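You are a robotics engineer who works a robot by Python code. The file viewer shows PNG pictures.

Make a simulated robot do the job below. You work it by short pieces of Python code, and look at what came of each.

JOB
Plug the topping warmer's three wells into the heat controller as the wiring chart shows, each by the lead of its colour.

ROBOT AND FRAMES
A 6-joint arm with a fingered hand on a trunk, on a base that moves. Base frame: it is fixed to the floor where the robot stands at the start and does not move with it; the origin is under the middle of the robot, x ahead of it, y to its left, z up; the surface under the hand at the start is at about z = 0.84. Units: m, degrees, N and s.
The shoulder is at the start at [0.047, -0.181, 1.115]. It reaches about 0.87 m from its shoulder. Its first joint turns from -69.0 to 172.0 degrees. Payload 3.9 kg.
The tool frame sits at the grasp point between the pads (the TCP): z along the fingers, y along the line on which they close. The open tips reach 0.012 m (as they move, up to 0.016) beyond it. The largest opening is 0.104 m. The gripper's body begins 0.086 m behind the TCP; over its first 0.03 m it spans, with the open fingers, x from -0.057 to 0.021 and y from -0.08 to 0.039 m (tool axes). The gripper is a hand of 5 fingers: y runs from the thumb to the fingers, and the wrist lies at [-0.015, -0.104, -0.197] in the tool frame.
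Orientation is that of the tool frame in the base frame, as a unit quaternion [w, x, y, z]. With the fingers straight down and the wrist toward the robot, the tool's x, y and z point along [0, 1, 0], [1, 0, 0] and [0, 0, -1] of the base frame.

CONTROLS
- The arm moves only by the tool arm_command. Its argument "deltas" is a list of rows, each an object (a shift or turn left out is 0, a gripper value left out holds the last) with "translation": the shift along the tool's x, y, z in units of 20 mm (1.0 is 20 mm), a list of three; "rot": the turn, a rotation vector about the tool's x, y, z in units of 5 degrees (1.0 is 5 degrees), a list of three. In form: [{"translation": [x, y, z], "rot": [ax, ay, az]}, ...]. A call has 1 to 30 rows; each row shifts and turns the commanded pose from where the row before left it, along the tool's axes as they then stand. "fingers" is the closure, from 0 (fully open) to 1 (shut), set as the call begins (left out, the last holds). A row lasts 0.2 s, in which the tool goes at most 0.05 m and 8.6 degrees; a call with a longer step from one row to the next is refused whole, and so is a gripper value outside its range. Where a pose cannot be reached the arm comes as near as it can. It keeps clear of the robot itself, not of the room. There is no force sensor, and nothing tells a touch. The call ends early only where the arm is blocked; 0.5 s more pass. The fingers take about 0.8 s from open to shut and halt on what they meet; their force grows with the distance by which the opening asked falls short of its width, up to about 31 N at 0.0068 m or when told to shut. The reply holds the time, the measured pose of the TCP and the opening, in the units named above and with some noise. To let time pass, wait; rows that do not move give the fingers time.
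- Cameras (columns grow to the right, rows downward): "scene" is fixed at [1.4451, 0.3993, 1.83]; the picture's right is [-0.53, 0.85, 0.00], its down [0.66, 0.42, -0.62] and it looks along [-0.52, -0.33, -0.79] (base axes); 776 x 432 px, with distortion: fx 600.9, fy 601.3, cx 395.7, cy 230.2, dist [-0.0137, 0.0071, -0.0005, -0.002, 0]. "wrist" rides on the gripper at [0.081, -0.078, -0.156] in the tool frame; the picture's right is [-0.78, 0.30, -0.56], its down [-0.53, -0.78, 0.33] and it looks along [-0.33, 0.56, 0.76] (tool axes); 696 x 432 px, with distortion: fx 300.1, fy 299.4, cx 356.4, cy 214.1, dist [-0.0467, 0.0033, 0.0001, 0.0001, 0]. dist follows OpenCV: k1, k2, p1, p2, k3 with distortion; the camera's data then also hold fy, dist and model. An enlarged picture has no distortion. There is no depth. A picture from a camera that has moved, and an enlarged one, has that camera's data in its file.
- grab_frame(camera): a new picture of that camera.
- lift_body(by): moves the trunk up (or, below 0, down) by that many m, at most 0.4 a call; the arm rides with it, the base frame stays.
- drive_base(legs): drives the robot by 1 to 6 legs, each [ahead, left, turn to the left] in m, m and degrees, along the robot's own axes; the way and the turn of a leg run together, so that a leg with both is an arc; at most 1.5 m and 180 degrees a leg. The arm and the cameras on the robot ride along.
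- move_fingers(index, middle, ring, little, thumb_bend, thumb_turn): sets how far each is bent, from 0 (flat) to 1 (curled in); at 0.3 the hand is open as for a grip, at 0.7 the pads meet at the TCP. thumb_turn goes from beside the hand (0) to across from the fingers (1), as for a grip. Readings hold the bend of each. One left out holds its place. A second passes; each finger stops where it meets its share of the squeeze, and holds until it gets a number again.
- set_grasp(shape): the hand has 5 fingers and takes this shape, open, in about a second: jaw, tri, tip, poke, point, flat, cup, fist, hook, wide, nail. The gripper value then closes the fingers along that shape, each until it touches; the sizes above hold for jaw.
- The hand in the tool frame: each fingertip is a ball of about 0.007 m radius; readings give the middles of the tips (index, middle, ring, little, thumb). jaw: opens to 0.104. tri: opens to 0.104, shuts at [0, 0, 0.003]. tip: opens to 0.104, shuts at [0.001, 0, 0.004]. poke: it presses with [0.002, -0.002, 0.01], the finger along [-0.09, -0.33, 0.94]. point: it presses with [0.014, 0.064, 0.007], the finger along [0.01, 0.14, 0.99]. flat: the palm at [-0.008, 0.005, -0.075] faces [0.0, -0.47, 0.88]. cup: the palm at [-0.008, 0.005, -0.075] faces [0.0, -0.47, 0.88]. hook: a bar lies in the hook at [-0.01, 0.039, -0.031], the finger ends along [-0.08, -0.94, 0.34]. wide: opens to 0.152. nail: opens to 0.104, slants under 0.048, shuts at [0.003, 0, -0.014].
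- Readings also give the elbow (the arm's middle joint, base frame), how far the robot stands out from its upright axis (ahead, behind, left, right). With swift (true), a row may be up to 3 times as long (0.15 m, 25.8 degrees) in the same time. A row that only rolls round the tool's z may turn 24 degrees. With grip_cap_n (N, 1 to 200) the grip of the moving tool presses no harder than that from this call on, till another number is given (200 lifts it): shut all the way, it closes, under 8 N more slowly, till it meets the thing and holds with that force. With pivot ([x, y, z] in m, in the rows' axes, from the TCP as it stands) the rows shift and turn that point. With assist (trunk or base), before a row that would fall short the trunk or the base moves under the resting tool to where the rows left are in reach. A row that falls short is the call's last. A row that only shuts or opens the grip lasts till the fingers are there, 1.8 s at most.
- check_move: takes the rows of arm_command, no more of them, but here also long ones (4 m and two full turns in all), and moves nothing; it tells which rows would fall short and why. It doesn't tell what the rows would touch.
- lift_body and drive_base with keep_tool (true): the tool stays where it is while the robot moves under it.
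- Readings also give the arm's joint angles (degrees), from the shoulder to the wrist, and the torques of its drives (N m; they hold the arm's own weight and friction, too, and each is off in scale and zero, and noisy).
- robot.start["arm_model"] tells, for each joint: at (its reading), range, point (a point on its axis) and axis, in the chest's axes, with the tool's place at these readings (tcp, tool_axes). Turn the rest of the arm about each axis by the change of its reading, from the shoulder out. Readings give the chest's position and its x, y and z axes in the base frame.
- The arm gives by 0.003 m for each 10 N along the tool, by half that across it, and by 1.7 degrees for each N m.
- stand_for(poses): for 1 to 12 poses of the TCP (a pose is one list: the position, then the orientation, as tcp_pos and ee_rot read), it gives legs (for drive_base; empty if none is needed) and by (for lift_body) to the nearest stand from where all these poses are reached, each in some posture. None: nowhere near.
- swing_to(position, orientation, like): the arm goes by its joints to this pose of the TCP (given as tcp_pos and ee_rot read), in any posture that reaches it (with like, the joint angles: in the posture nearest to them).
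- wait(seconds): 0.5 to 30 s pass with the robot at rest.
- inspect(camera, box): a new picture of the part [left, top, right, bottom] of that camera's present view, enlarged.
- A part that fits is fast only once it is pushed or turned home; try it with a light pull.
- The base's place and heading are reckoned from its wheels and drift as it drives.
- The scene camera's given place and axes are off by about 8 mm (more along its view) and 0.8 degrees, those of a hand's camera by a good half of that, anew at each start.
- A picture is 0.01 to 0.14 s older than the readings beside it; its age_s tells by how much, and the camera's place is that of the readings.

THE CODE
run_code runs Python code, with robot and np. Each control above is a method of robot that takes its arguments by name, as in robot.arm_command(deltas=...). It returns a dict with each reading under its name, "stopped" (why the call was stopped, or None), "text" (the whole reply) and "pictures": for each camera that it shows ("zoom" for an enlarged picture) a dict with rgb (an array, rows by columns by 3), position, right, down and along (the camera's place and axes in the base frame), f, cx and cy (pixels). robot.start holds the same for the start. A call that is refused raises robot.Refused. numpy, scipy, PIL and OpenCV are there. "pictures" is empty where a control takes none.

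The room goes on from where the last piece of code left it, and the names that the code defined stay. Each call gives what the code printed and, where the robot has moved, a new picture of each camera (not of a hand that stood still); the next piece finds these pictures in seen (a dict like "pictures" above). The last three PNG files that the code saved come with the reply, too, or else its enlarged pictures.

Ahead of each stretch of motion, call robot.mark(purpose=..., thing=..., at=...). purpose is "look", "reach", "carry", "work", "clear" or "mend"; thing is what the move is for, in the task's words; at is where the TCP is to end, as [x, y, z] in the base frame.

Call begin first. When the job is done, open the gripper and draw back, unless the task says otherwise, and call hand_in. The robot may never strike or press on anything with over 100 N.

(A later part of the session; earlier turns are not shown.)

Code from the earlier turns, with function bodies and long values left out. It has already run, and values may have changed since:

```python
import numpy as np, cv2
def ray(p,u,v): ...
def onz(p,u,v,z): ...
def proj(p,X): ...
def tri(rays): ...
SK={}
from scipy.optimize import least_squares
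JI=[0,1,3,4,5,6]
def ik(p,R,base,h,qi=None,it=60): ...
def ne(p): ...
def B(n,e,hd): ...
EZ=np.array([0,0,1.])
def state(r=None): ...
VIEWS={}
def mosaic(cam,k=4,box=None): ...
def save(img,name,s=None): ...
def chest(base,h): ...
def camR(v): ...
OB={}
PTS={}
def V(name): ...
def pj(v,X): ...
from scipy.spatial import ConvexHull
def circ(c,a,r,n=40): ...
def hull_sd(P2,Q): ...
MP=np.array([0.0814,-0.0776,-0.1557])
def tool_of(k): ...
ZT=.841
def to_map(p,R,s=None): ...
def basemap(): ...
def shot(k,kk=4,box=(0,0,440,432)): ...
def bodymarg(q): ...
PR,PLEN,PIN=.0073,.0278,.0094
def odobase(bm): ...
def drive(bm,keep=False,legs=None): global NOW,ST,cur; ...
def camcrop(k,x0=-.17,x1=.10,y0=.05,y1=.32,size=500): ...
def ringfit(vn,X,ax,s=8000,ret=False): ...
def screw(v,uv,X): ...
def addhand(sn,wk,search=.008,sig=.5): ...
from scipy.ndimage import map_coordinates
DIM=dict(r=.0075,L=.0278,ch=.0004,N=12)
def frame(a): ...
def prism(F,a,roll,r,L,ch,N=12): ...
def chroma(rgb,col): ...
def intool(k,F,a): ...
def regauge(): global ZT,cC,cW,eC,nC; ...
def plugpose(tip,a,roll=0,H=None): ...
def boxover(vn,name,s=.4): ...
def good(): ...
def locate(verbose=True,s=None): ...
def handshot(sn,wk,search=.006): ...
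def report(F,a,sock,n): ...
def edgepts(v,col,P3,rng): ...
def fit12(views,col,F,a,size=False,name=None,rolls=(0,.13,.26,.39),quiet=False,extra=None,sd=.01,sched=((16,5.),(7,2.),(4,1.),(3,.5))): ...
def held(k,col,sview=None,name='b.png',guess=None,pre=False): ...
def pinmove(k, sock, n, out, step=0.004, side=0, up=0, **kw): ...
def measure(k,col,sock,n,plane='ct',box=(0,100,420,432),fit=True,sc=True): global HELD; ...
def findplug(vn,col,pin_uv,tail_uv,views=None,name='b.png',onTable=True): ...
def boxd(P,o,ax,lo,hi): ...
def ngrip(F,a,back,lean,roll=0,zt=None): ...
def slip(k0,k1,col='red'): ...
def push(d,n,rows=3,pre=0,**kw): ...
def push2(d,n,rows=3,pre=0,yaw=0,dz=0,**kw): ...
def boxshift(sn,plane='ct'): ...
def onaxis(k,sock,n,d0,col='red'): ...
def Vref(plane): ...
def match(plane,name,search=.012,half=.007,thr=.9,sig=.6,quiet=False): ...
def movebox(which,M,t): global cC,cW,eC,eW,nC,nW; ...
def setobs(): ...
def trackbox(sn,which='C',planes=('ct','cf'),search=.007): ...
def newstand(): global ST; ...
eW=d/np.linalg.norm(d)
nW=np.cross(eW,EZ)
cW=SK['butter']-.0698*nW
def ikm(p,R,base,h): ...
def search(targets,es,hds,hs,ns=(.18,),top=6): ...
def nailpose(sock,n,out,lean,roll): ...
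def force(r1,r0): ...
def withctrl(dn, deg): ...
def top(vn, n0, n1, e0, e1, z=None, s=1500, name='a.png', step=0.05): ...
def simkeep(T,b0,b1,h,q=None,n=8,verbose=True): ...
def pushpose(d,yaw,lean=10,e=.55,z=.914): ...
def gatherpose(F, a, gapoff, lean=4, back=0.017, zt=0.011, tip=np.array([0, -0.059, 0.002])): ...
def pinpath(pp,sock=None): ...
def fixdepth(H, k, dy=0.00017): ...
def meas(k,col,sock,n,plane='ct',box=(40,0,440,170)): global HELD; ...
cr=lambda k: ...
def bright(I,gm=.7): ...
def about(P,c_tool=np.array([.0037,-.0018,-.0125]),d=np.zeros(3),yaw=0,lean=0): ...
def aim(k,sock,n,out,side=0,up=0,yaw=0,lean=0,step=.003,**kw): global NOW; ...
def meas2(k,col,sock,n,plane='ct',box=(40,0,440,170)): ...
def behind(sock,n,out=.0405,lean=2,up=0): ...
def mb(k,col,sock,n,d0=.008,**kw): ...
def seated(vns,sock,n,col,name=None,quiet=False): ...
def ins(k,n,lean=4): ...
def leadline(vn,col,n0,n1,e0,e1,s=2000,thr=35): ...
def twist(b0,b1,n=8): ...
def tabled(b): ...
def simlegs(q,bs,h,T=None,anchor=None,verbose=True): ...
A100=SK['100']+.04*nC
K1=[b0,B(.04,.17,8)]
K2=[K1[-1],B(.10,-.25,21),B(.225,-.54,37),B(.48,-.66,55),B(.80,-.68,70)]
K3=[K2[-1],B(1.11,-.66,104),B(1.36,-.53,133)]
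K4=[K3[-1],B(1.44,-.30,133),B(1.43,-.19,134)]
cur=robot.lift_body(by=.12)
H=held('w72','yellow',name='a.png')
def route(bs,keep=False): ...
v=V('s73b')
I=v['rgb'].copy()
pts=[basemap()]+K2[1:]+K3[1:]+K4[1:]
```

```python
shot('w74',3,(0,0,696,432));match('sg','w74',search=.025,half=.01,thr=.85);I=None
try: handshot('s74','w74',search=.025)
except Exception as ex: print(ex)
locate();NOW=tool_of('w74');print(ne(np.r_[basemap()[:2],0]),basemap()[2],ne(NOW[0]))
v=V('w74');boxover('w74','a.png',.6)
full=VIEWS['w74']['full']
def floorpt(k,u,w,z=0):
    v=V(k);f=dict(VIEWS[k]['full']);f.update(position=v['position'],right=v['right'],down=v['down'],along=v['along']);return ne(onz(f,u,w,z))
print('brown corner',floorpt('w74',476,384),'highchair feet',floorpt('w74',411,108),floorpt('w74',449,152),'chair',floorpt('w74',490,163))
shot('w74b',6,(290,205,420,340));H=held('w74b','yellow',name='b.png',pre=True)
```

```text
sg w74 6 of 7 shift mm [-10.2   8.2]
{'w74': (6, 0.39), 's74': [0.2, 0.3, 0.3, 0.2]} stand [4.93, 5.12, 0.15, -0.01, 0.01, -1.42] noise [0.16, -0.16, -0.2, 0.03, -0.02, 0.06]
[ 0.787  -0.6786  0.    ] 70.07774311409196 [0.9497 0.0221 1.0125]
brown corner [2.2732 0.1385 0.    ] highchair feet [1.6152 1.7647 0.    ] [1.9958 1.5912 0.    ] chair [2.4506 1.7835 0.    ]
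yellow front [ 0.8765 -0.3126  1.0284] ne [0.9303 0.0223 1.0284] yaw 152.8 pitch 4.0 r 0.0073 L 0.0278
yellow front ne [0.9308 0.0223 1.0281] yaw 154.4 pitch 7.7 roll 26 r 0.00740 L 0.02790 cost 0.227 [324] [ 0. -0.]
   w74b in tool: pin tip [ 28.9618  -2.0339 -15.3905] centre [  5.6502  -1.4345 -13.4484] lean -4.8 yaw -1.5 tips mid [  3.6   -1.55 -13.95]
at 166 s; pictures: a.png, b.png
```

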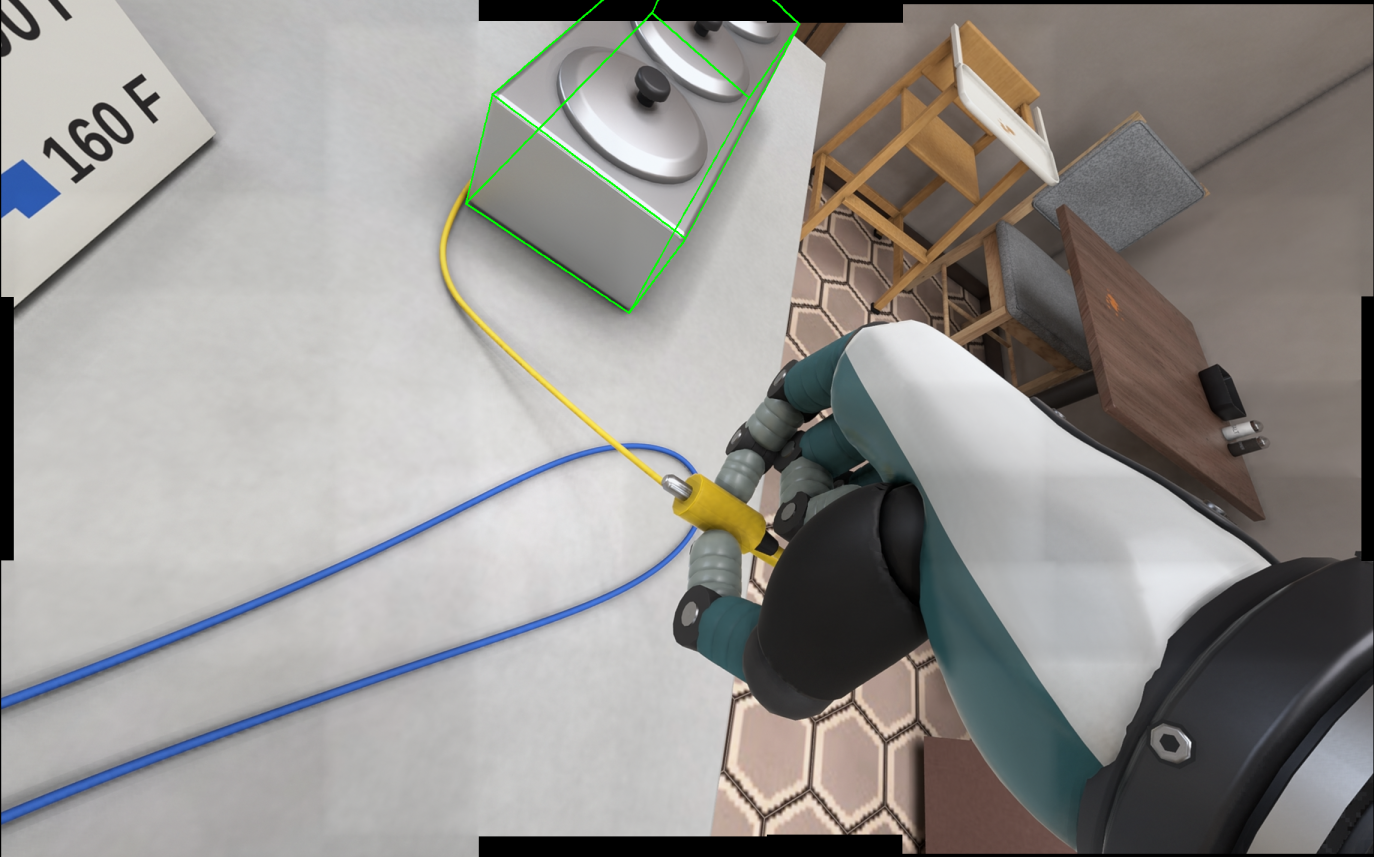

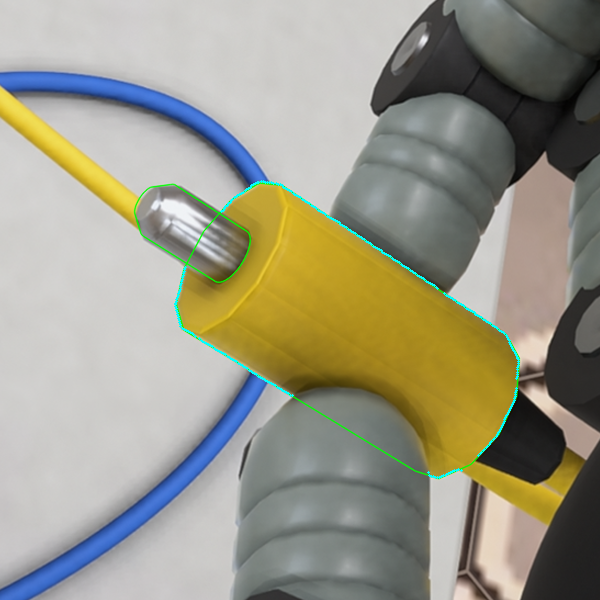

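```python
HELD=H
K3=[basemap(),B(1.11,-.66,104),B(1.36,-.53,133)];simlegs(state()[4],K3,state()[3],NOW,A100)
route(K3[1:],keep=True);print(cur['stopped'],cur['opening'])
shot('w75',3,(0,0,696,432));match('sg','w75',search=.025,half=.01,thr=.85);handshot('s75','w75',search=.02);locate();NOW=tool_of('w75');print(ne(np.r_[basemap()[:2],0]),basemap()[2],ne(NOW[0]))
VIEWS['s75b']=mosaic('scene',3);top('s75b',.65,1.15,-.25,.75,z=ZT+.002,s=1400);
```

```text
to [ 1.11 -0.66] 104 tcp [0.95  0.022 1.013] 153 err,marg,arm,hand,body,table,lead,J4 [0, 17, (0.228, 'table'), (0.185, 'table', 11), 9.2, 0.096, 0.567, 52, 63] [ 44.  -3.  63. -25. -77.  43.]
  to [ 1.36 -0.53] 133 tcp [0.95  0.022 1.013] 153 err,marg,arm,hand,body,table,lead,J4 [0, 20, (0.227, 'table'), (0.185, 'table', 11), 11.8, 0.074, 0.567, 62, 63] [ 44.  -1.  62. -34. -89.  67.]
legs [[-0.084 -0.317 33.922]
 [-0.107 -0.264 29.   ]]
{'stopped': None, 'time_s': 178.6, 'tcp_pos': [0.9099, -0.3255, 1.0136], 'ee_rot': [-0.023, 0.22, 0.975, 0.009], 'opening': 0.0096, 'bend': [0.74, 1.0, 1.0, 1.0, 0.5, 1.0], 'joint angles': [42.0, -0.6, 0.0, 65.6, -34.7, -90.7, 66.0], 'robot x, y, heading': [1.1061, -0.98, 135.0], 'chest position': [1.1279, -0.9953, 1.3411]}
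tips [[0.004, 0.0111, -0.0135], [-0.0083, -0.002, -0.0583], [-0.025, -0.0041, -0.0647], [-0.0377, -0.0046, -0.0712], [0.0021, -0.0145, -0.0151]]
[]
base ne [ 1.3585 -0.528   0.    ] 133.5777425131335 tcp ne [0.9497 0.0221 1.0125] reading [0.9544 0.0232 1.0139]
None 0.0096
sg w75 5 of 8 shift mm [1.  3.3]
{'w75': (5, 0.17), 's75': [0.1, 0.1, 0.1, 0.2]} stand [4.06, 6.62, -0.09, 0.01, 0.0, -1.77] noise [-0.09, 0.05, 0.13, -0.02, -0.02, 0.01]
[ 1.3502 -0.5304  0.    ] 133.22563137701 [0.95   0.0238 1.0131]
at 179 s; pictures: scene, wrist, a.png
```

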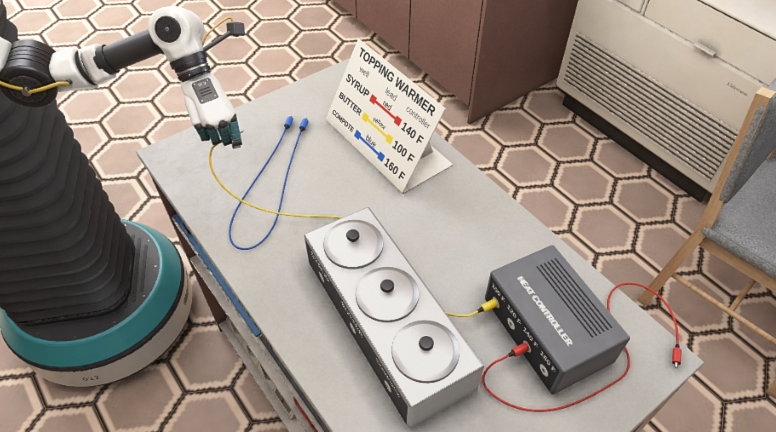

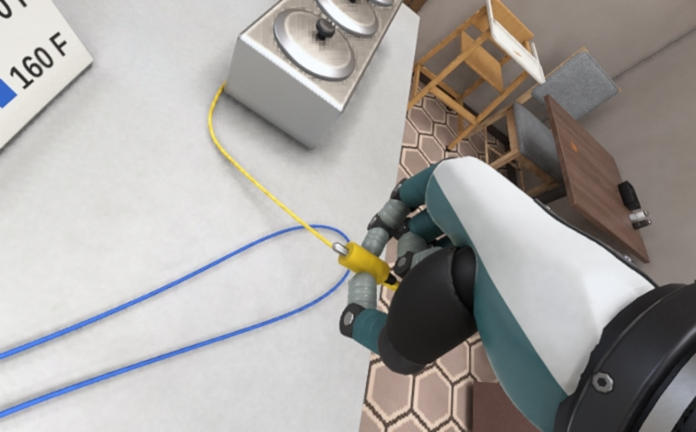

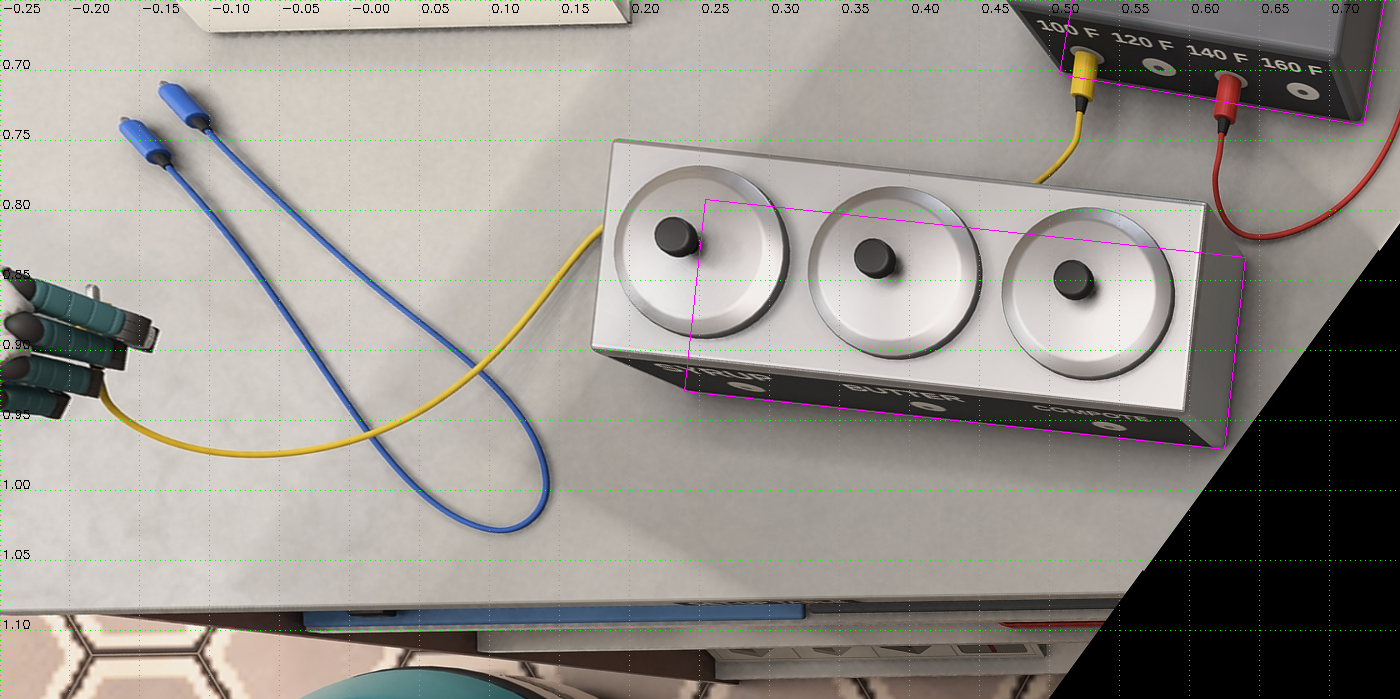

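```python
KN={k:cW+c*eW+np.array([0,0,.118]) for k,c in(('syrup',-.1252),('butter',0),('compote',.1252))}
shot('w75b',6,(285,5,401,77));VIEWS['s75c']=mosaic('scene',6,(320,215,470,380))
def patch(vn,X,rad=.025,size=380):
    v=V(vn);c=pj(v,X)[0];s=size/2/(rad*v['f']/((X-v['position'])@v['along']));M=np.array([[s,0,size/2-s*c[0]],[0,s,size/2-s*c[1]]]);return cv2.warpAffine(v['rgb'],M,(size,size),flags=cv2.INTER_CUBIC),M
save(np.vstack([np.hstack([patch(a,KN[b])[0] for a,b in row]) for row in([('s75c','syrup'),('s75c','butter'),('s75c','compote'),('w75b','syrup')],[('w41','butter'),('w41','compote'),('w45','butter'),('w45','compote')])]),'a.png')
save(VIEWS['s75c'],'b.png',1.3)
```

```text
at 179 s; pictures: a.png, b.png
```

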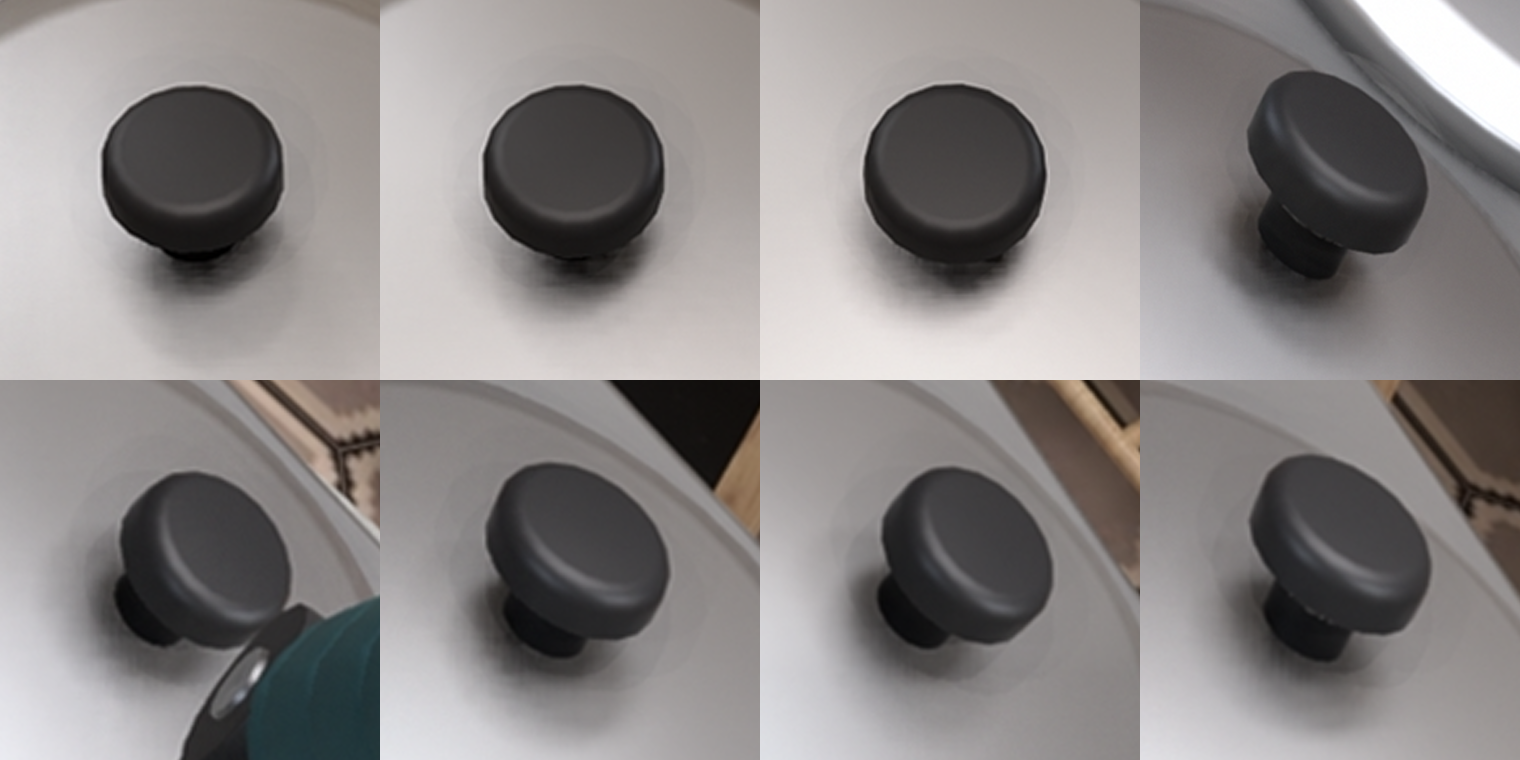

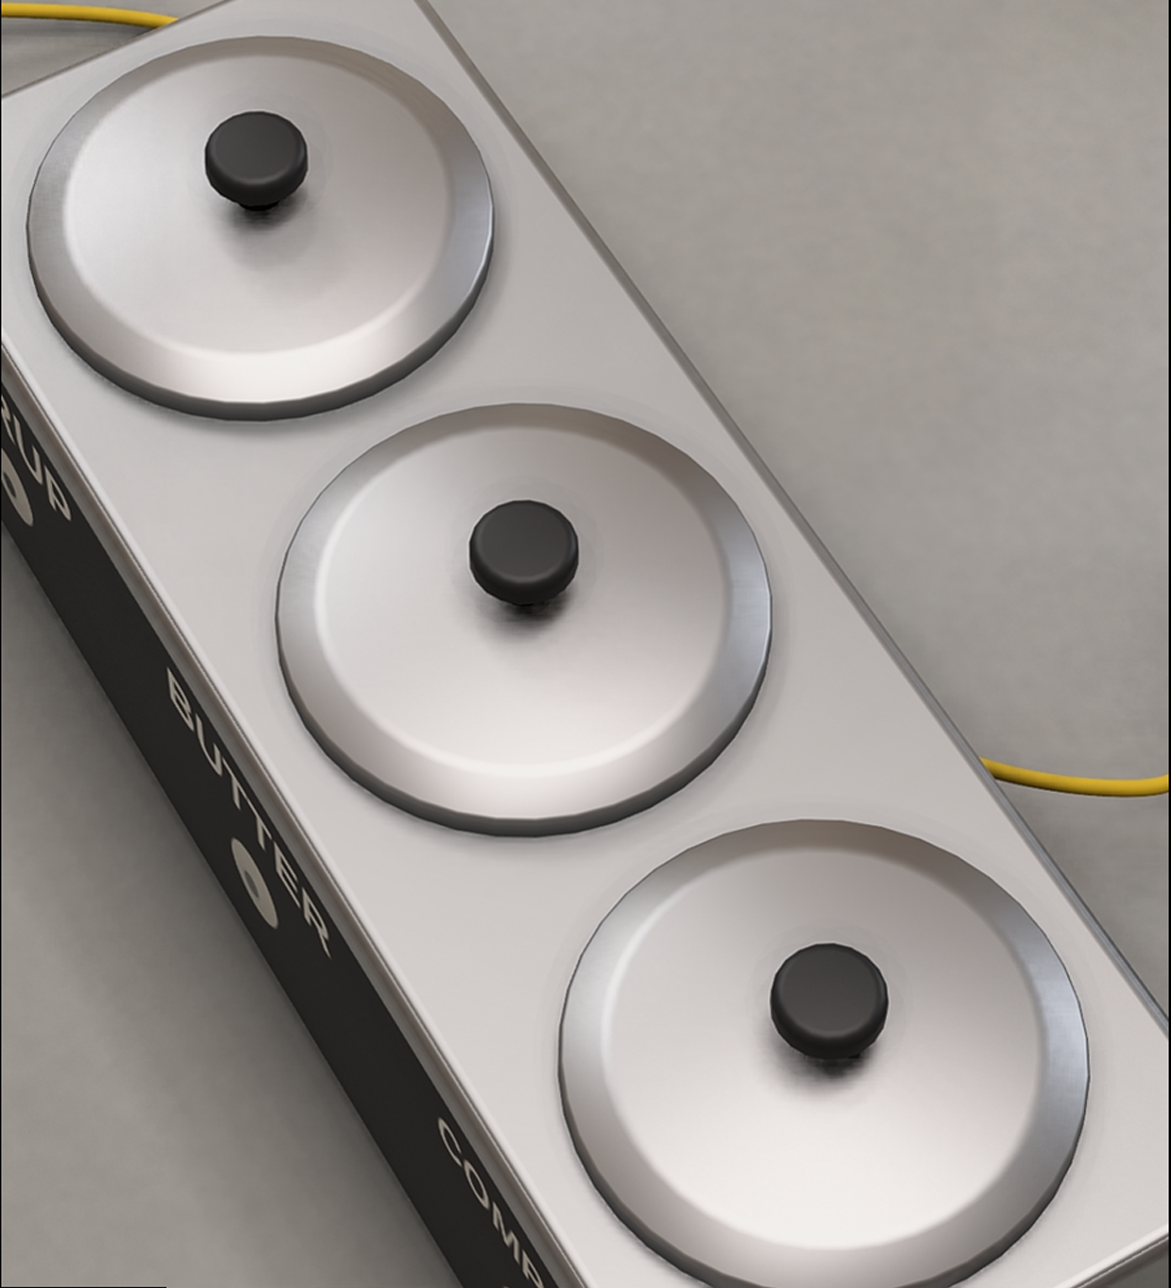

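```python
KD=dict(r=.012,t=.007,c=.002)
def knobpts(X,r,t,c):
    return np.vstack([circ(X-EZ*dz,EZ,rr,36) for dz,rr in((0,r-c),(.13*c,r-.5*c),(.5*c,r-.13*c),(c,r),(t,r))])
def darkedge(v,P3,rng,excl=None):
    P=pj(v,P3);Hh=P[ConvexHull(P).vertices];c=Hh.mean(0);Hh_,W_=v['rgb'].shape[:2]
    x0,y0=np.maximum(Hh.min(0).astype(int)-60,0);x1,y1=Hh.max(0).astype(int)+60
    if x1<=x0+20 or y1<=y0+20 or x0>W_-20 or y0>Hh_-20:return np.zeros((0,2))
    raw=v['rgb'][y0:y1,x0:x1].astype(np.float32).mean(2);I=cv2.GaussianBlur(raw,(0,0),.8);valid=cv2.erode((raw>1).astype(np.uint8),np.ones((7,7),np.uint8),borderValue=0).astype(np.float32);ts=np.arange(-rng-5,rng+5.01,.25);out=[]
    ring=np.vstack([Hh,Hh[:1]]);L=np.r_[0,np.cumsum(np.linalg.norm(np.diff(ring,axis=0),axis=1))]
    for s in np.linspace(0,L[-1],90,endpoint=False):
        i=min(np.searchsorted(L,s,'right')-1,len(Hh)-1);A,B_=ring[i],ring[i+1];l=L[i+1]-L[i];p=A+(B_-A)*(s-L[i])/l;n=np.array([(B_-A)[1],-(B_-A)[0]])/l;n*=np.sign(n@(A-c))
        if excl is not None and hull_sd(excl,p[None])[0]<2:continue
        Q=p+ts[:,None]*n-[x0,y0];pr=map_coordinates(I,[Q[:,1],Q[:,0]],order=1,mode='nearest');ok0=map_coordinates(valid,[Q[:,1],Q[:,0]],order=0,mode='constant')
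        d=pr[4:]-pr[:-4];tt=ts[2:-2];ok=(np.abs(tt)<=rng)&(ok0[2:-2]>0);j=np.argmax(np.where(ok,d,-1e9))
        if not(ok[j-1] and ok[j+1]) or ok0[j-10:j+14].min()<1:continue
        si=pr[j+2-12:j+2-8].mean();so=pr[j+2+8:j+2+12].mean()
        if si>105 or so-si<35:continue
        w=np.maximum(d-.4*d[j],0)*(np.abs(tt-tt[j])<2.5);out.append(p+n*(w@tt)/w.sum())
    return np.array(out).reshape(-1,2)
def stem(v,X):return pj(v,np.vstack([circ(X-EZ*.006,EZ,.0085,16),circ(X-EZ*.02,EZ,.012,16)]))
obsK=[('s75c',k) for k in KN]+[('w41','butter'),('w41','compote'),('w45','butter'),('w45','compote'),('w73','butter'),('w73','compote'),('w75b','syrup'),('w74','syrup')]
ks=list(KN);x=np.r_[np.concatenate([KN[k][:2] for k in ks]),ZT+.124,.012,.007,.002,np.zeros(2*len(obsK))]
XK=lambda x,k:np.r_[x[2*ks.index(k):2*ks.index(k)+2],x[6]]
Vs={a:V(a) for a,b in obsK}
for rng,c in((14,4.),(6,1.5),(3,.7)):
    E=[darkedge(Vs[a],knobpts(XK(x,b),*x[7:10]),rng,stem(Vs[a],XK(x,b))) for a,b in obsK]
    def res(x):
        o=[x[10:]/np.repeat([.25 if a[0]=='s' else 1.2 for a,b in obsK],2)]
        for i,((a,b),e) in enumerate(zip(obsK,E)):
            if len(e):d=hull_sd(pj(Vs[a],knobpts(XK(x,b),*x[7:10]))+x[10+2*i:12+2*i],e);o.append(np.sign(d)*np.sqrt(c*c*np.log1p((d/c)**2))/max(c,.7))
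        return np.concatenate(o)
    s=least_squares(res,x,x_scale=[.001]*10+[1]*(len(x)-10),max_nfev=15);x=s.x;print(round(s.cost),[len(e) for e in E])
KD.update(r=x[7],t=x[8],c=x[9]);KN={k:XK(x,k) for k in ks};print(KD,{k:ne(v) for k,v in KN.items()});print(np.round(x[10:].reshape(-1,2),1).tolist())
d=KN['compote']-KN['syrup'];print('axis yaw',np.degrees(np.arctan2(d[1],d[0])),'pitch',np.linalg.norm(d)/2,'mid off',(KN['butter']-(KN['compote']+KN['syrup'])/2)*1000,'eW',np.degrees(np.arctan2(eW[1],eW[0])),(KN['butter']-cW)*1000)
ims=[]
for (a,b),e in list(zip(obsK,E))[:8]:
    I,M=patch(a,KN[b]);P=pj(Vs[a],knobpts(KN[b],**KD));cv2.polylines(I,[np.round((P[ConvexHull(P).vertices]@M[:,:2].T+M[:,2])*16).astype(np.int32)],True,(0,255,0),1,cv2.LINE_AA,4);ims.append(I)
save(np.vstack([np.hstack(ims[:4]),np.hstack(ims[4:])]),'a.png')
```

```text
3 [57, 56, 54, 52, 61, 61, 62, 60, 61, 62, 61]
5 [57, 56, 54, 50, 61, 60, 61, 60, 61, 62, 60]
18 [57, 56, 54, 50, 61, 60, 61, 60, 61, 62, 60]
{'r': np.float64(0.011839349113719904), 't': np.float64(0.0067272985817915555), 'c': np.float64(0.0025284415642392068)} {'syrup': array([0.8677, 0.3145, 0.9636]), 'butter': array([0.8811, 0.439 , 0.9636]), 'compote': array([0.8945, 0.5635, 0.9636])}
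[[0.1, -0.1], [0.0, -0.0], [0.0, -0.0], [-0.3, 0.4], [-0.2, 0.6], [0.8, 0.0], [0.8, -0.1], [0.2, -0.4], [-0.1, -0.2], [0.4, 0.5], [0.6, 0.4]]
axis yaw 62.837522219739824 pitch 0.12523899036095704 mid off [-0.0352  0.0136  0.    ] eW 62.84545188913614 [ -0.685    0.0501 126.1306]
at 179 s; pictures: a.png
```

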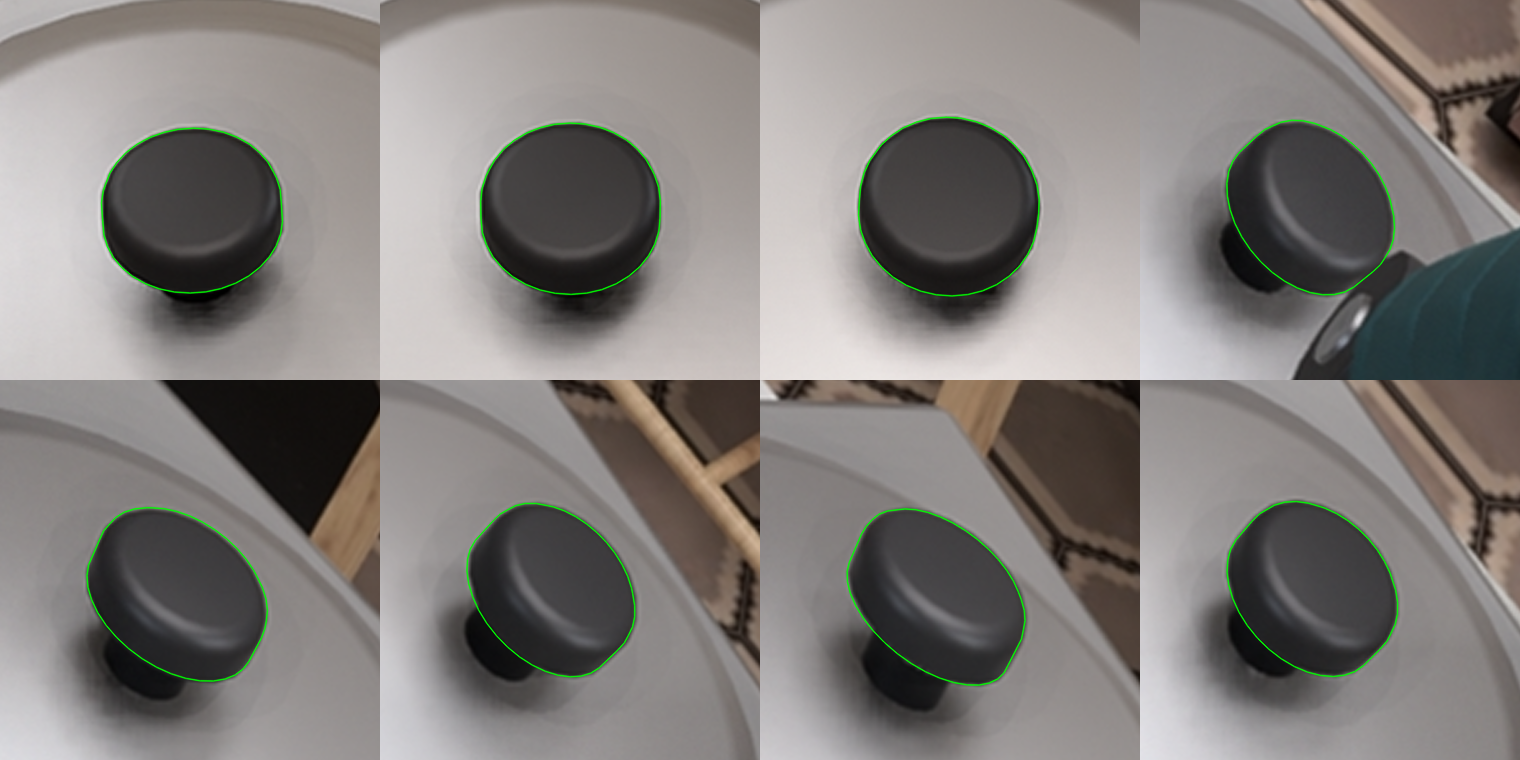

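```python
for k in KN:PTS['kn'+k]=KN[k].copy()
def knobs(vn,rng=10,sig=.6):
    v=V(vn);got={}
    for k in KN:
        X=PTS['kn'+k];OB.pop((vn,'kn'+k),None)
        if (X-v['position'])@v['along']<.03:continue
        off=np.zeros(2);sc=v['f']/((X-v['position'])@v['along'])*.001;P3=knobpts(X,**KD);R_=camR(v)
        for r_,c in((max(rng*sc,6),sc*2),(max(2*sc,4),max(.5*sc,1)),(3,.7)):
            d3=R_[:,:2]@off/sc*.001;e=darkedge(v,P3+d3,r_,stem(v,X+d3))
            if len(e)<15:break
            off=least_squares(lambda o:hull_sd(pj(v,P3+R_[:,:2]@o/sc*.001),e),off,loss='cauchy',f_scale=c).x
        else:
            d3=R_[:,:2]@off/sc*.001;rs=np.median(np.abs(hull_sd(pj(v,P3+d3),e)))
            if rs<1.2:OB[(vn,'kn'+k)]=(pj(v,X+d3)[0],sig*max(1,sc/5)*(60/len(e))**.5*.5);got[k]=(len(e),np.round(off/sc,2).tolist(),round(float(rs),2))
    print('knobs',vn,got)
VIEWS['s75d']=mosaic('scene',6,(290,235,430,420));v=V('s75d');ims=[]
for k in KN:
    I,M=patch('s75d',SK[k],.02,500)
    for r_ in(.0032,.0105):cv2.polylines(I,[np.round((pj(v,circ(SK[k],nW,r_))@M[:,:2].T+M[:,2])*16).astype(np.int32)],True,(0,255,0),1,cv2.LINE_AA,4)
    ims.append(I);d=SK[k]-KN[k];print(k,d@nW,d@eW,d[2])
save(bright(np.hstack(ims)),'a.png')
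```

```text
syrup 0.07039527512262604 4.306145750215775e-05 -0.0867313682172911
butter 0.07043235937498886 0.0002680137212230765 -0.0867313682172911
compote 0.07036060926086934 0.00022514554720605017 -0.0867313682172911
at 179 s; pictures: a.png
```

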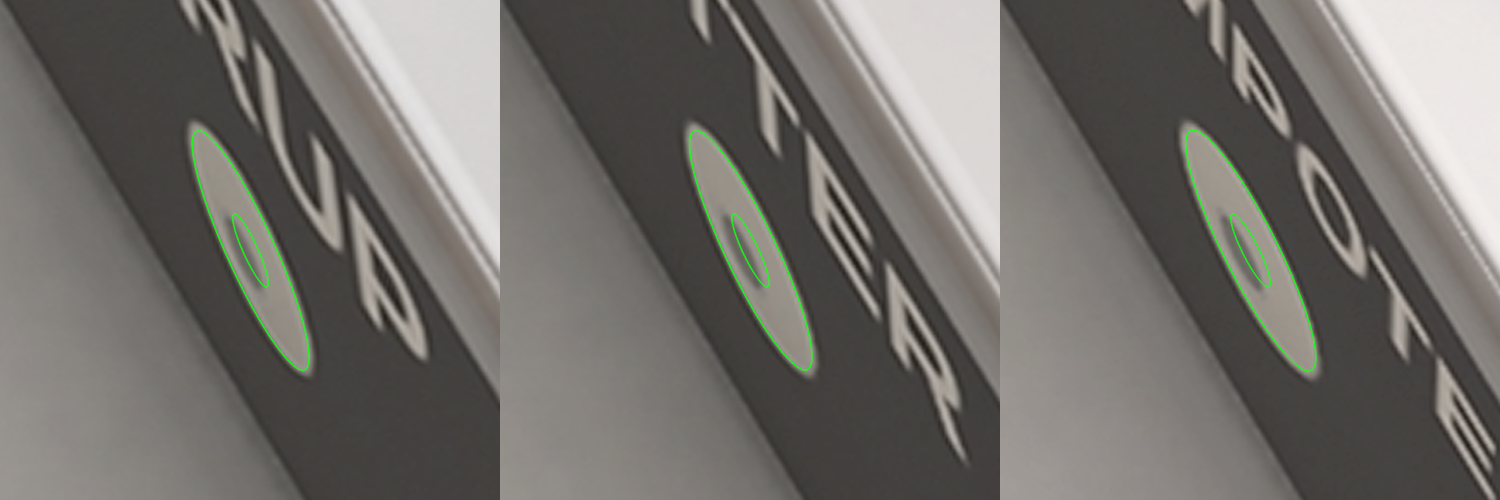

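```python
vs0=V('s75d')
for k in KN:
    d=SK[k]-vs0['position'];SK[k]=SK[k]+d/np.linalg.norm(d)*.0003
cur=robot.lift_body(by=-.07);NOW=(NOW[0]+[0,0,-.07],NOW[1]);print(cur['stopped'],ne(to_map(*state()[:2])[0]),state()[3])
K4=[basemap(),B(1.435,-.33,133),B(1.42,-.19,133)];q6,T6,_=simlegs(state()[4],K4,state()[3],None,A100)
for T_ in ins('butter',nW,0):print(np.round(ik(*T_,K4[-1],state()[3],q6)[0][JI]))
```

```text
None [0.949  0.0221 0.9441] 0.15169999999999995
  to [ 1.44 -0.33] 133 tcp [1.034 0.22  0.959] 153 err,marg,arm,hand,body,table,lead,J4 [0, 99, (0.169, 'table'), (0.0993, 'warmer', 1), 14.4, 0.044, 0.559, 68, 68] [ 42.  -1.  68. -35. -92.  65.]
  to [ 1.42 -0.19] 133 tcp [1.019 0.36  0.959] 153 err,marg,arm,hand,body,table,lead,J4 [0, 99, (0.196, 'warmer'), (0.0787, 'warmer', 11), 14.4, 0.036, 0.432, 68, 68] [ 42.  -1.  68. -35. -92.  65.]
[ 60.   4.  15. -36. -63.  80.]
[ 59.   3.  18. -34. -63.  80.]
[ 57.   4.  40. -31. -82.  67.]
at 180 s; pictures: scene, wrist
```

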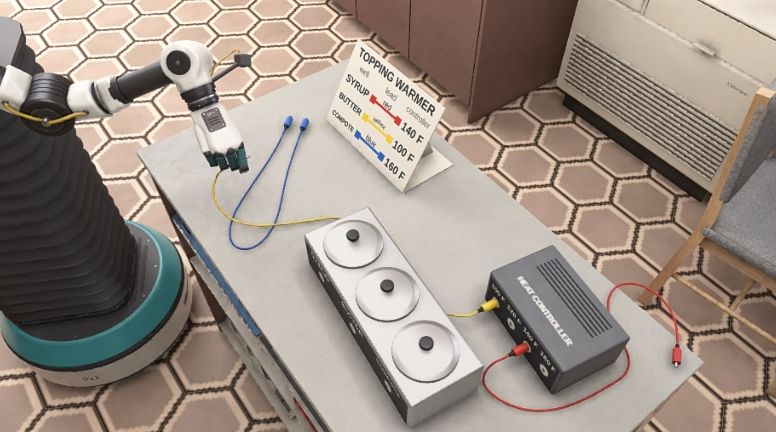

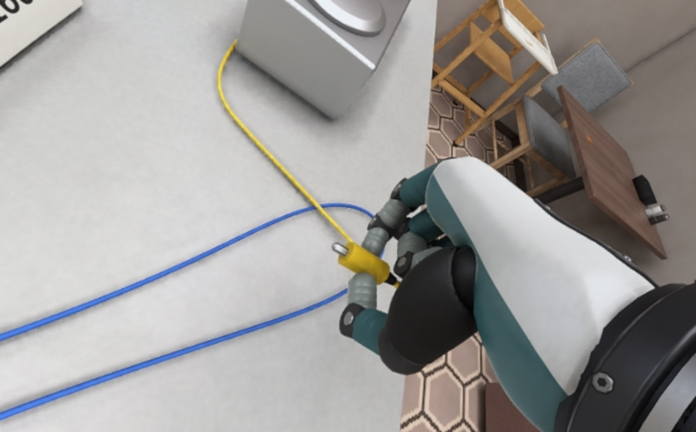

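```python
print(cur['chest axes'],cur['chest position'],chest(state()[2],state()[3]))
route([B(1.435,-.32,133)]);print(cur['stopped'],cur['opening'])
VIEWS['s76b']=mosaic('scene',3,(100,60,520,400));save(VIEWS['s76b'],'a.png')
```

```text
[[-0.7066, 0.7073, -0.0212], [-0.7075, -0.7067, 0.002], [-0.0136, 0.0164, 0.9998]] [1.1247, -0.9917, 1.2703] (array([ 1.1269, -0.9972,  1.2703]), array([[-0.7071, -0.7071,  0.0012],
       [ 0.7071, -0.7071,  0.0035],
       [-0.0016,  0.0033,  1.    ]]))
legs [[ 0.015 -0.226 -0.226]]
{'stopped': None, 'time_s': 183.3, 'tcp_pos': [1.0662, -0.1484, 0.9434], 'ee_rot': [-0.022, 0.22, 0.975, 0.008], 'opening': 0.0096, 'bend': [0.74, 1.0, 1.0, 1.0, 0.5, 1.0], 'joint angles': [42.2, -0.6, 0.0, 67.4, -34.7, -91.5, 65.5], 'robot x, y, heading': [1.2653, -0.8035, 134.9], 'chest position': [1.2808, -0.8152, 1.2708]}
tips [[0.004, 0.0111, -0.0135], [-0.0083, -0.002, -0.0583], [-0.025, -0.0041, -0.0647], [-0.0377, -0.0046, -0.0712], [0.0021, -0.0145, -0.0151]]
[]
base ne [ 1.4424 -0.3113  0.    ] 133.1256313765242 tcp ne [1.0433 0.2436 0.9431] reading [1.0387 0.2416 0.9433]
None 0.0096
at 184 s; pictures: scene, wrist, a.png
```

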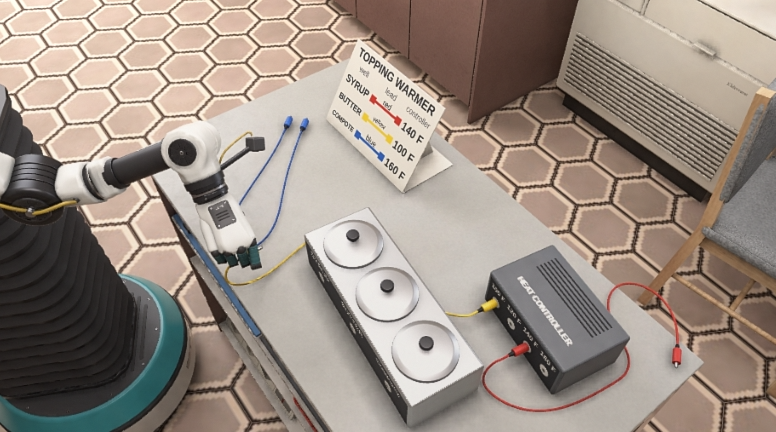

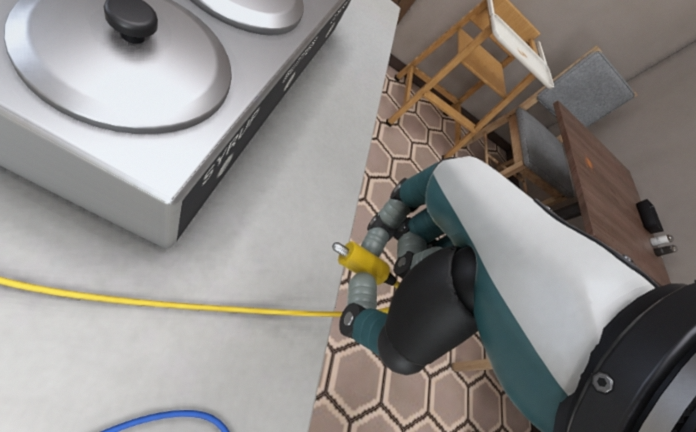

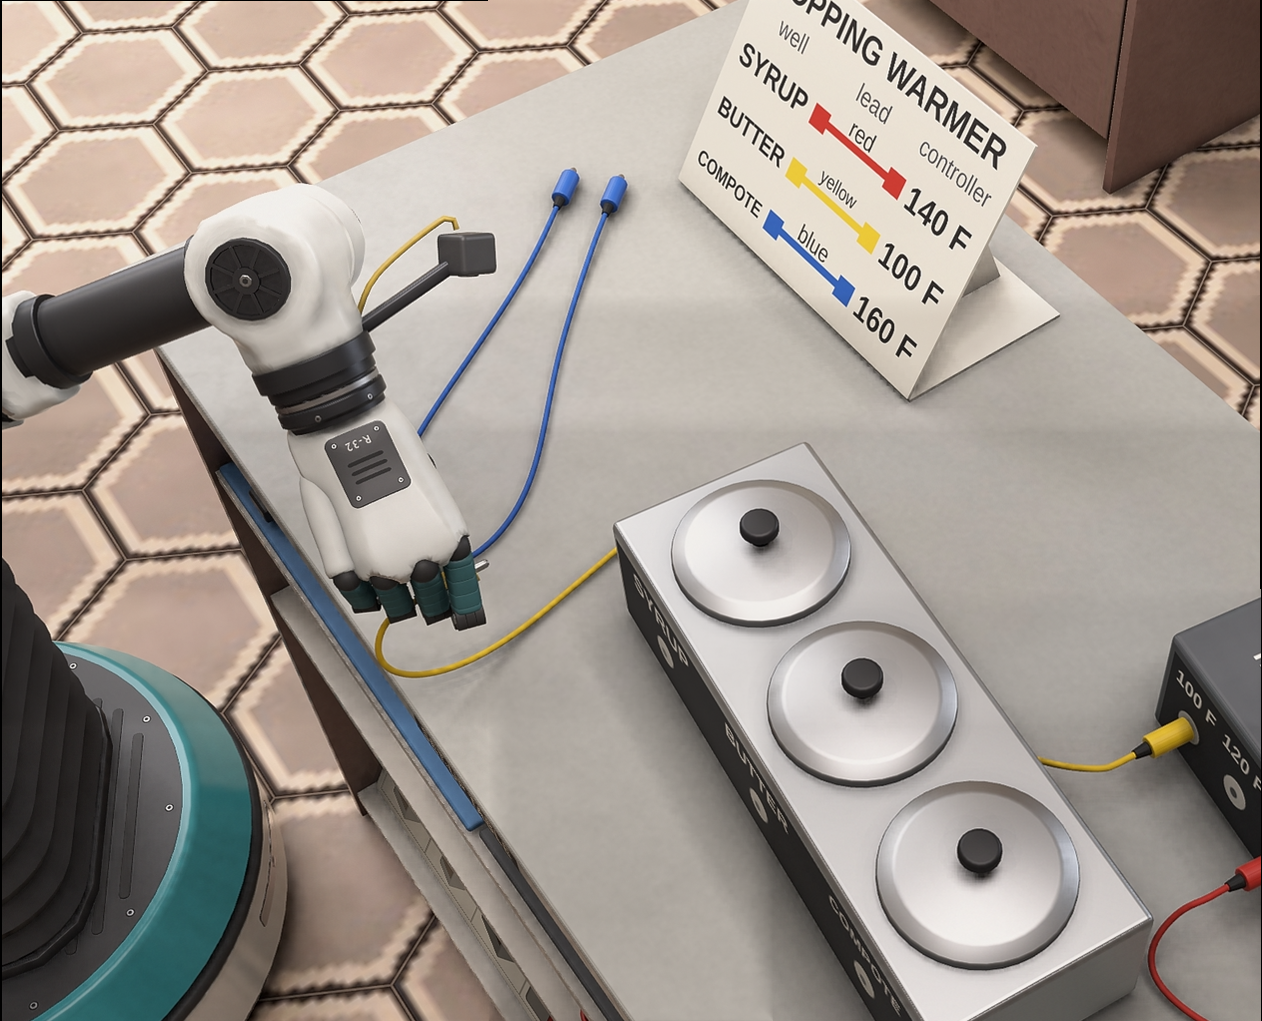

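```python
shot('w76',5,(0,0,400,260));handshot('s76','w76',search=.012);locate(False);knobs('w76');locate();NOW=tool_of('w76');print(ne(np.r_[basemap()[:2],0]),basemap()[2],ne(NOW[0]))
v=V('w76');ims=[]
for k in('syrup','butter'):
    I,M=patch('w76',SK[k],.02,600)
    for r_,o in((.0032,.00065),(.011,0)):cv2.polylines(I,[np.round((pj(v,circ(SK[k]+o*nW,nW,r_))@M[:,:2].T+M[:,2])*16).astype(np.int32)],True,(0,255,0),1,cv2.LINE_AA,4)
    ims.append(I)
    try:
        u1=ringfit('w76',SK[k],eW);u0=ringfit('s75d',SK[k],eW);X=tri([ray(v,*u1[0]),ray(vs0,*u0[0])]);X=X[0] if isinstance(X,tuple) else X;d=X-SK[k];print(k,'tri - SK out/side/up',np.round([d@nW*1000,d@eW*1000,d[2]*1000],2),u1[2],u0[2])
    except Exception as ex:print(k,ex)
save(bright(np.hstack(ims)),'a.png')
shot('w76b',6,(290,205,420,340));H=held('w76b','yellow',name='b.png')
```

```text
knobs w76 {'syrup': (60, [-0.86, 0.14], 0.44)}
{'w76': (1, 0.04), 's76': [0.1, 0.2, 0.3, 0.3]} stand [5.06, 5.08, 0.04, -0.0, -0.01, -1.91] noise [0.05, -0.02, -0.06, -0.0, 0.03, -0.01]
[ 1.4418 -0.3143  0.    ] 132.98529098346242 [1.0394 0.2399 0.9429]
syrup tri - SK out/side/up [ 0.06 -0.22 -0.11] [22.3 22.7] [21.8 22.1]
butter tri - SK out/side/up [ 0.12 -0.15 -0.16] [22.4 22.7] [21.8 22.1]
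yellow front ne [1.0207 0.24   0.9586] yaw 155.2 pitch 8.3 roll 26 r 0.00740 L 0.02790 cost 0.198 [318] [ 0. -0.]
   w76b in tool: pin tip [ 28.6351  -2.4689 -15.7998] centre [  5.3743  -1.3523 -13.5095] lean -5.6 yaw -2.7 tips mid [  3.05  -1.7  -14.3 ]
at 184 s; pictures: a.png, b.png
```

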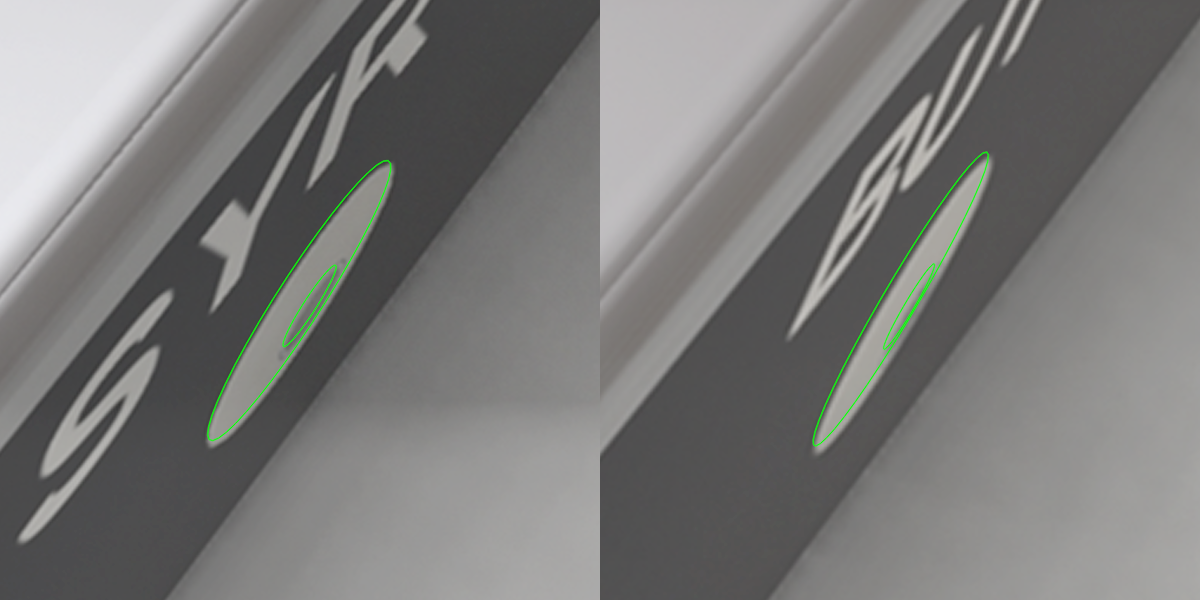

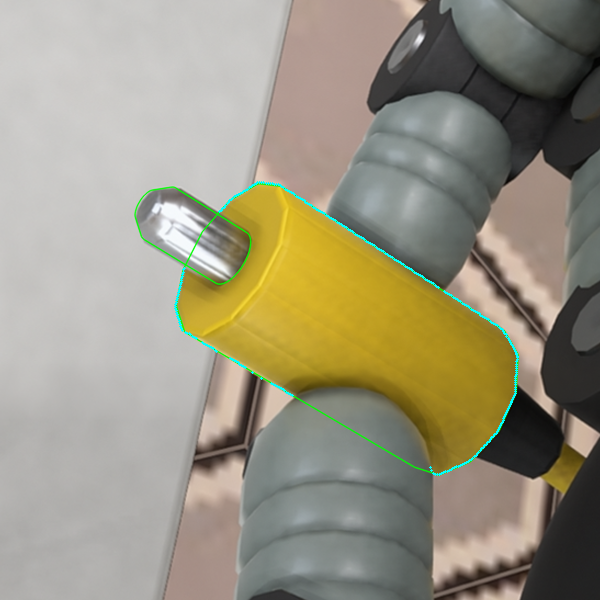

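```python
HELD=H
def pinview(k,sn,H=None,name='a.png',sock=None,n=None):
    H=H or HELD;p,R=tool_of(k);F,a=p+R@H[0],R@H[1];vf=dict(VIEWS['s73b']['full']);v0=V('s73b');vf.update(position=v0['position'],right=v0['right'],down=v0['down'],along=v0['along']);c=proj(vf,F)
    l=int(np.clip(c[0]-64,0,776-129));t=int(np.clip(c[1]-36,0,432-72));VIEWS[sn]=mosaic('scene',6,(l,t,l+129,t+72));v=V(sn)
    I,M=patch(sn,F+.005*a,.016,640);J=I.copy()
    for P in(prism(F,a,0,DIM['r'],DIM['L'],DIM['ch']),np.vstack([circ(F,a,.0025),circ(F+a*(PIN-.0015),a,.0025),circ(F+a*PIN,a,.0014)])):
        P=pj(v,P);cv2.polylines(J,[np.round((P[ConvexHull(P).vertices]@M[:,:2].T+M[:,2])*16).astype(np.int32)],True,(0,255,0),1,cv2.LINE_AA,4)
    if sock is not None:cv2.polylines(J,[np.round((pj(v,circ(sock,n,.003))@M[:,:2].T+M[:,2])*16).astype(np.int32)],True,(255,0,255),1,cv2.LINE_AA,4)
    save(bright(np.hstack([I,J])),name)
pinview('w76b','s76c')
```

```text
at 184 s; pictures: a.png
```

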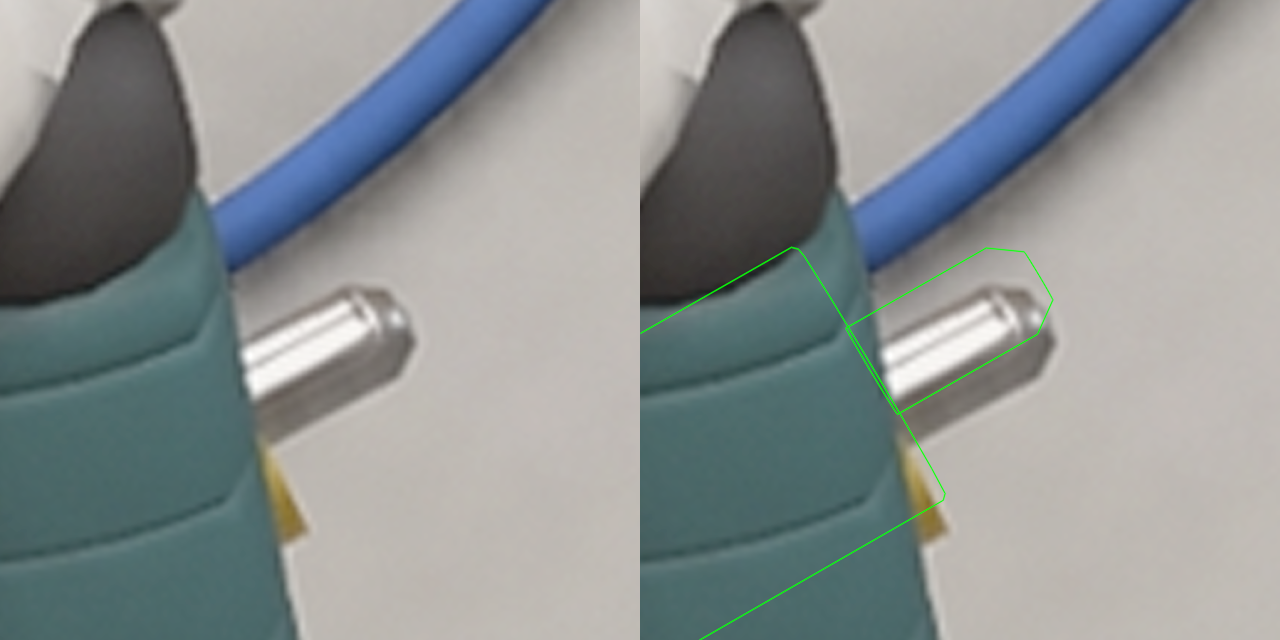

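```python
def slide(H,s):
    d=H[0]+PIN*H[1]*.5-MP;d/=np.linalg.norm(d);return (H[0]+s*d,H[1])
def pinshift(k,sn,H,dpx):
    p,R=tool_of(k);v=V(sn);I,M=patch(sn,p+R@(H[0]+.005*H[1]),.016,640);f=lambda s:(pj(v,p+R@(slide(H,s)[0]+PIN*H[1]))[0]@M[:,:2].T)
    j=(f(.001)-f(0));s=(j@np.array(dpx))/(j@j);print('px per mm',j,'slide mm',s,'left over px',np.array(dpx)-s*j);return slide(H,s*.001)
H2=pinshift('w76b','s76c',HELD,(2,40));pinview('w76b','s76c',H2);print((H2[0]+PIN*H2[1])*1000)
p,R=tool_of('w76b');v=V('w76b');F,a=p+R@H2[0],R@H2[1];I,M=patch('w76b',F-.006*a,.024,900)
for P in(prism(F,a,.45,DIM['r'],DIM['L'],DIM['ch']),np.vstack([circ(F,a,.0025),circ(F+a*(PIN-.0015),a,.0025),circ(F+a*PIN,a,.0014)])):
    P=pj(v,P);cv2.polylines(I,[np.round((P[ConvexHull(P).vertices]@M[:,:2].T+M[:,2])*16).astype(np.int32)],True,(0,255,0),1,cv2.LINE_AA,4)
save(I,'b.png')
```

```text
px per mm [ 0.4925 18.7137] slide mm 2.138802847548239 left over px [ 0.9467 -0.0249]
[ 27.9097  -1.5172 -14.0271]
at 184 s; pictures: a.png, b.png
```

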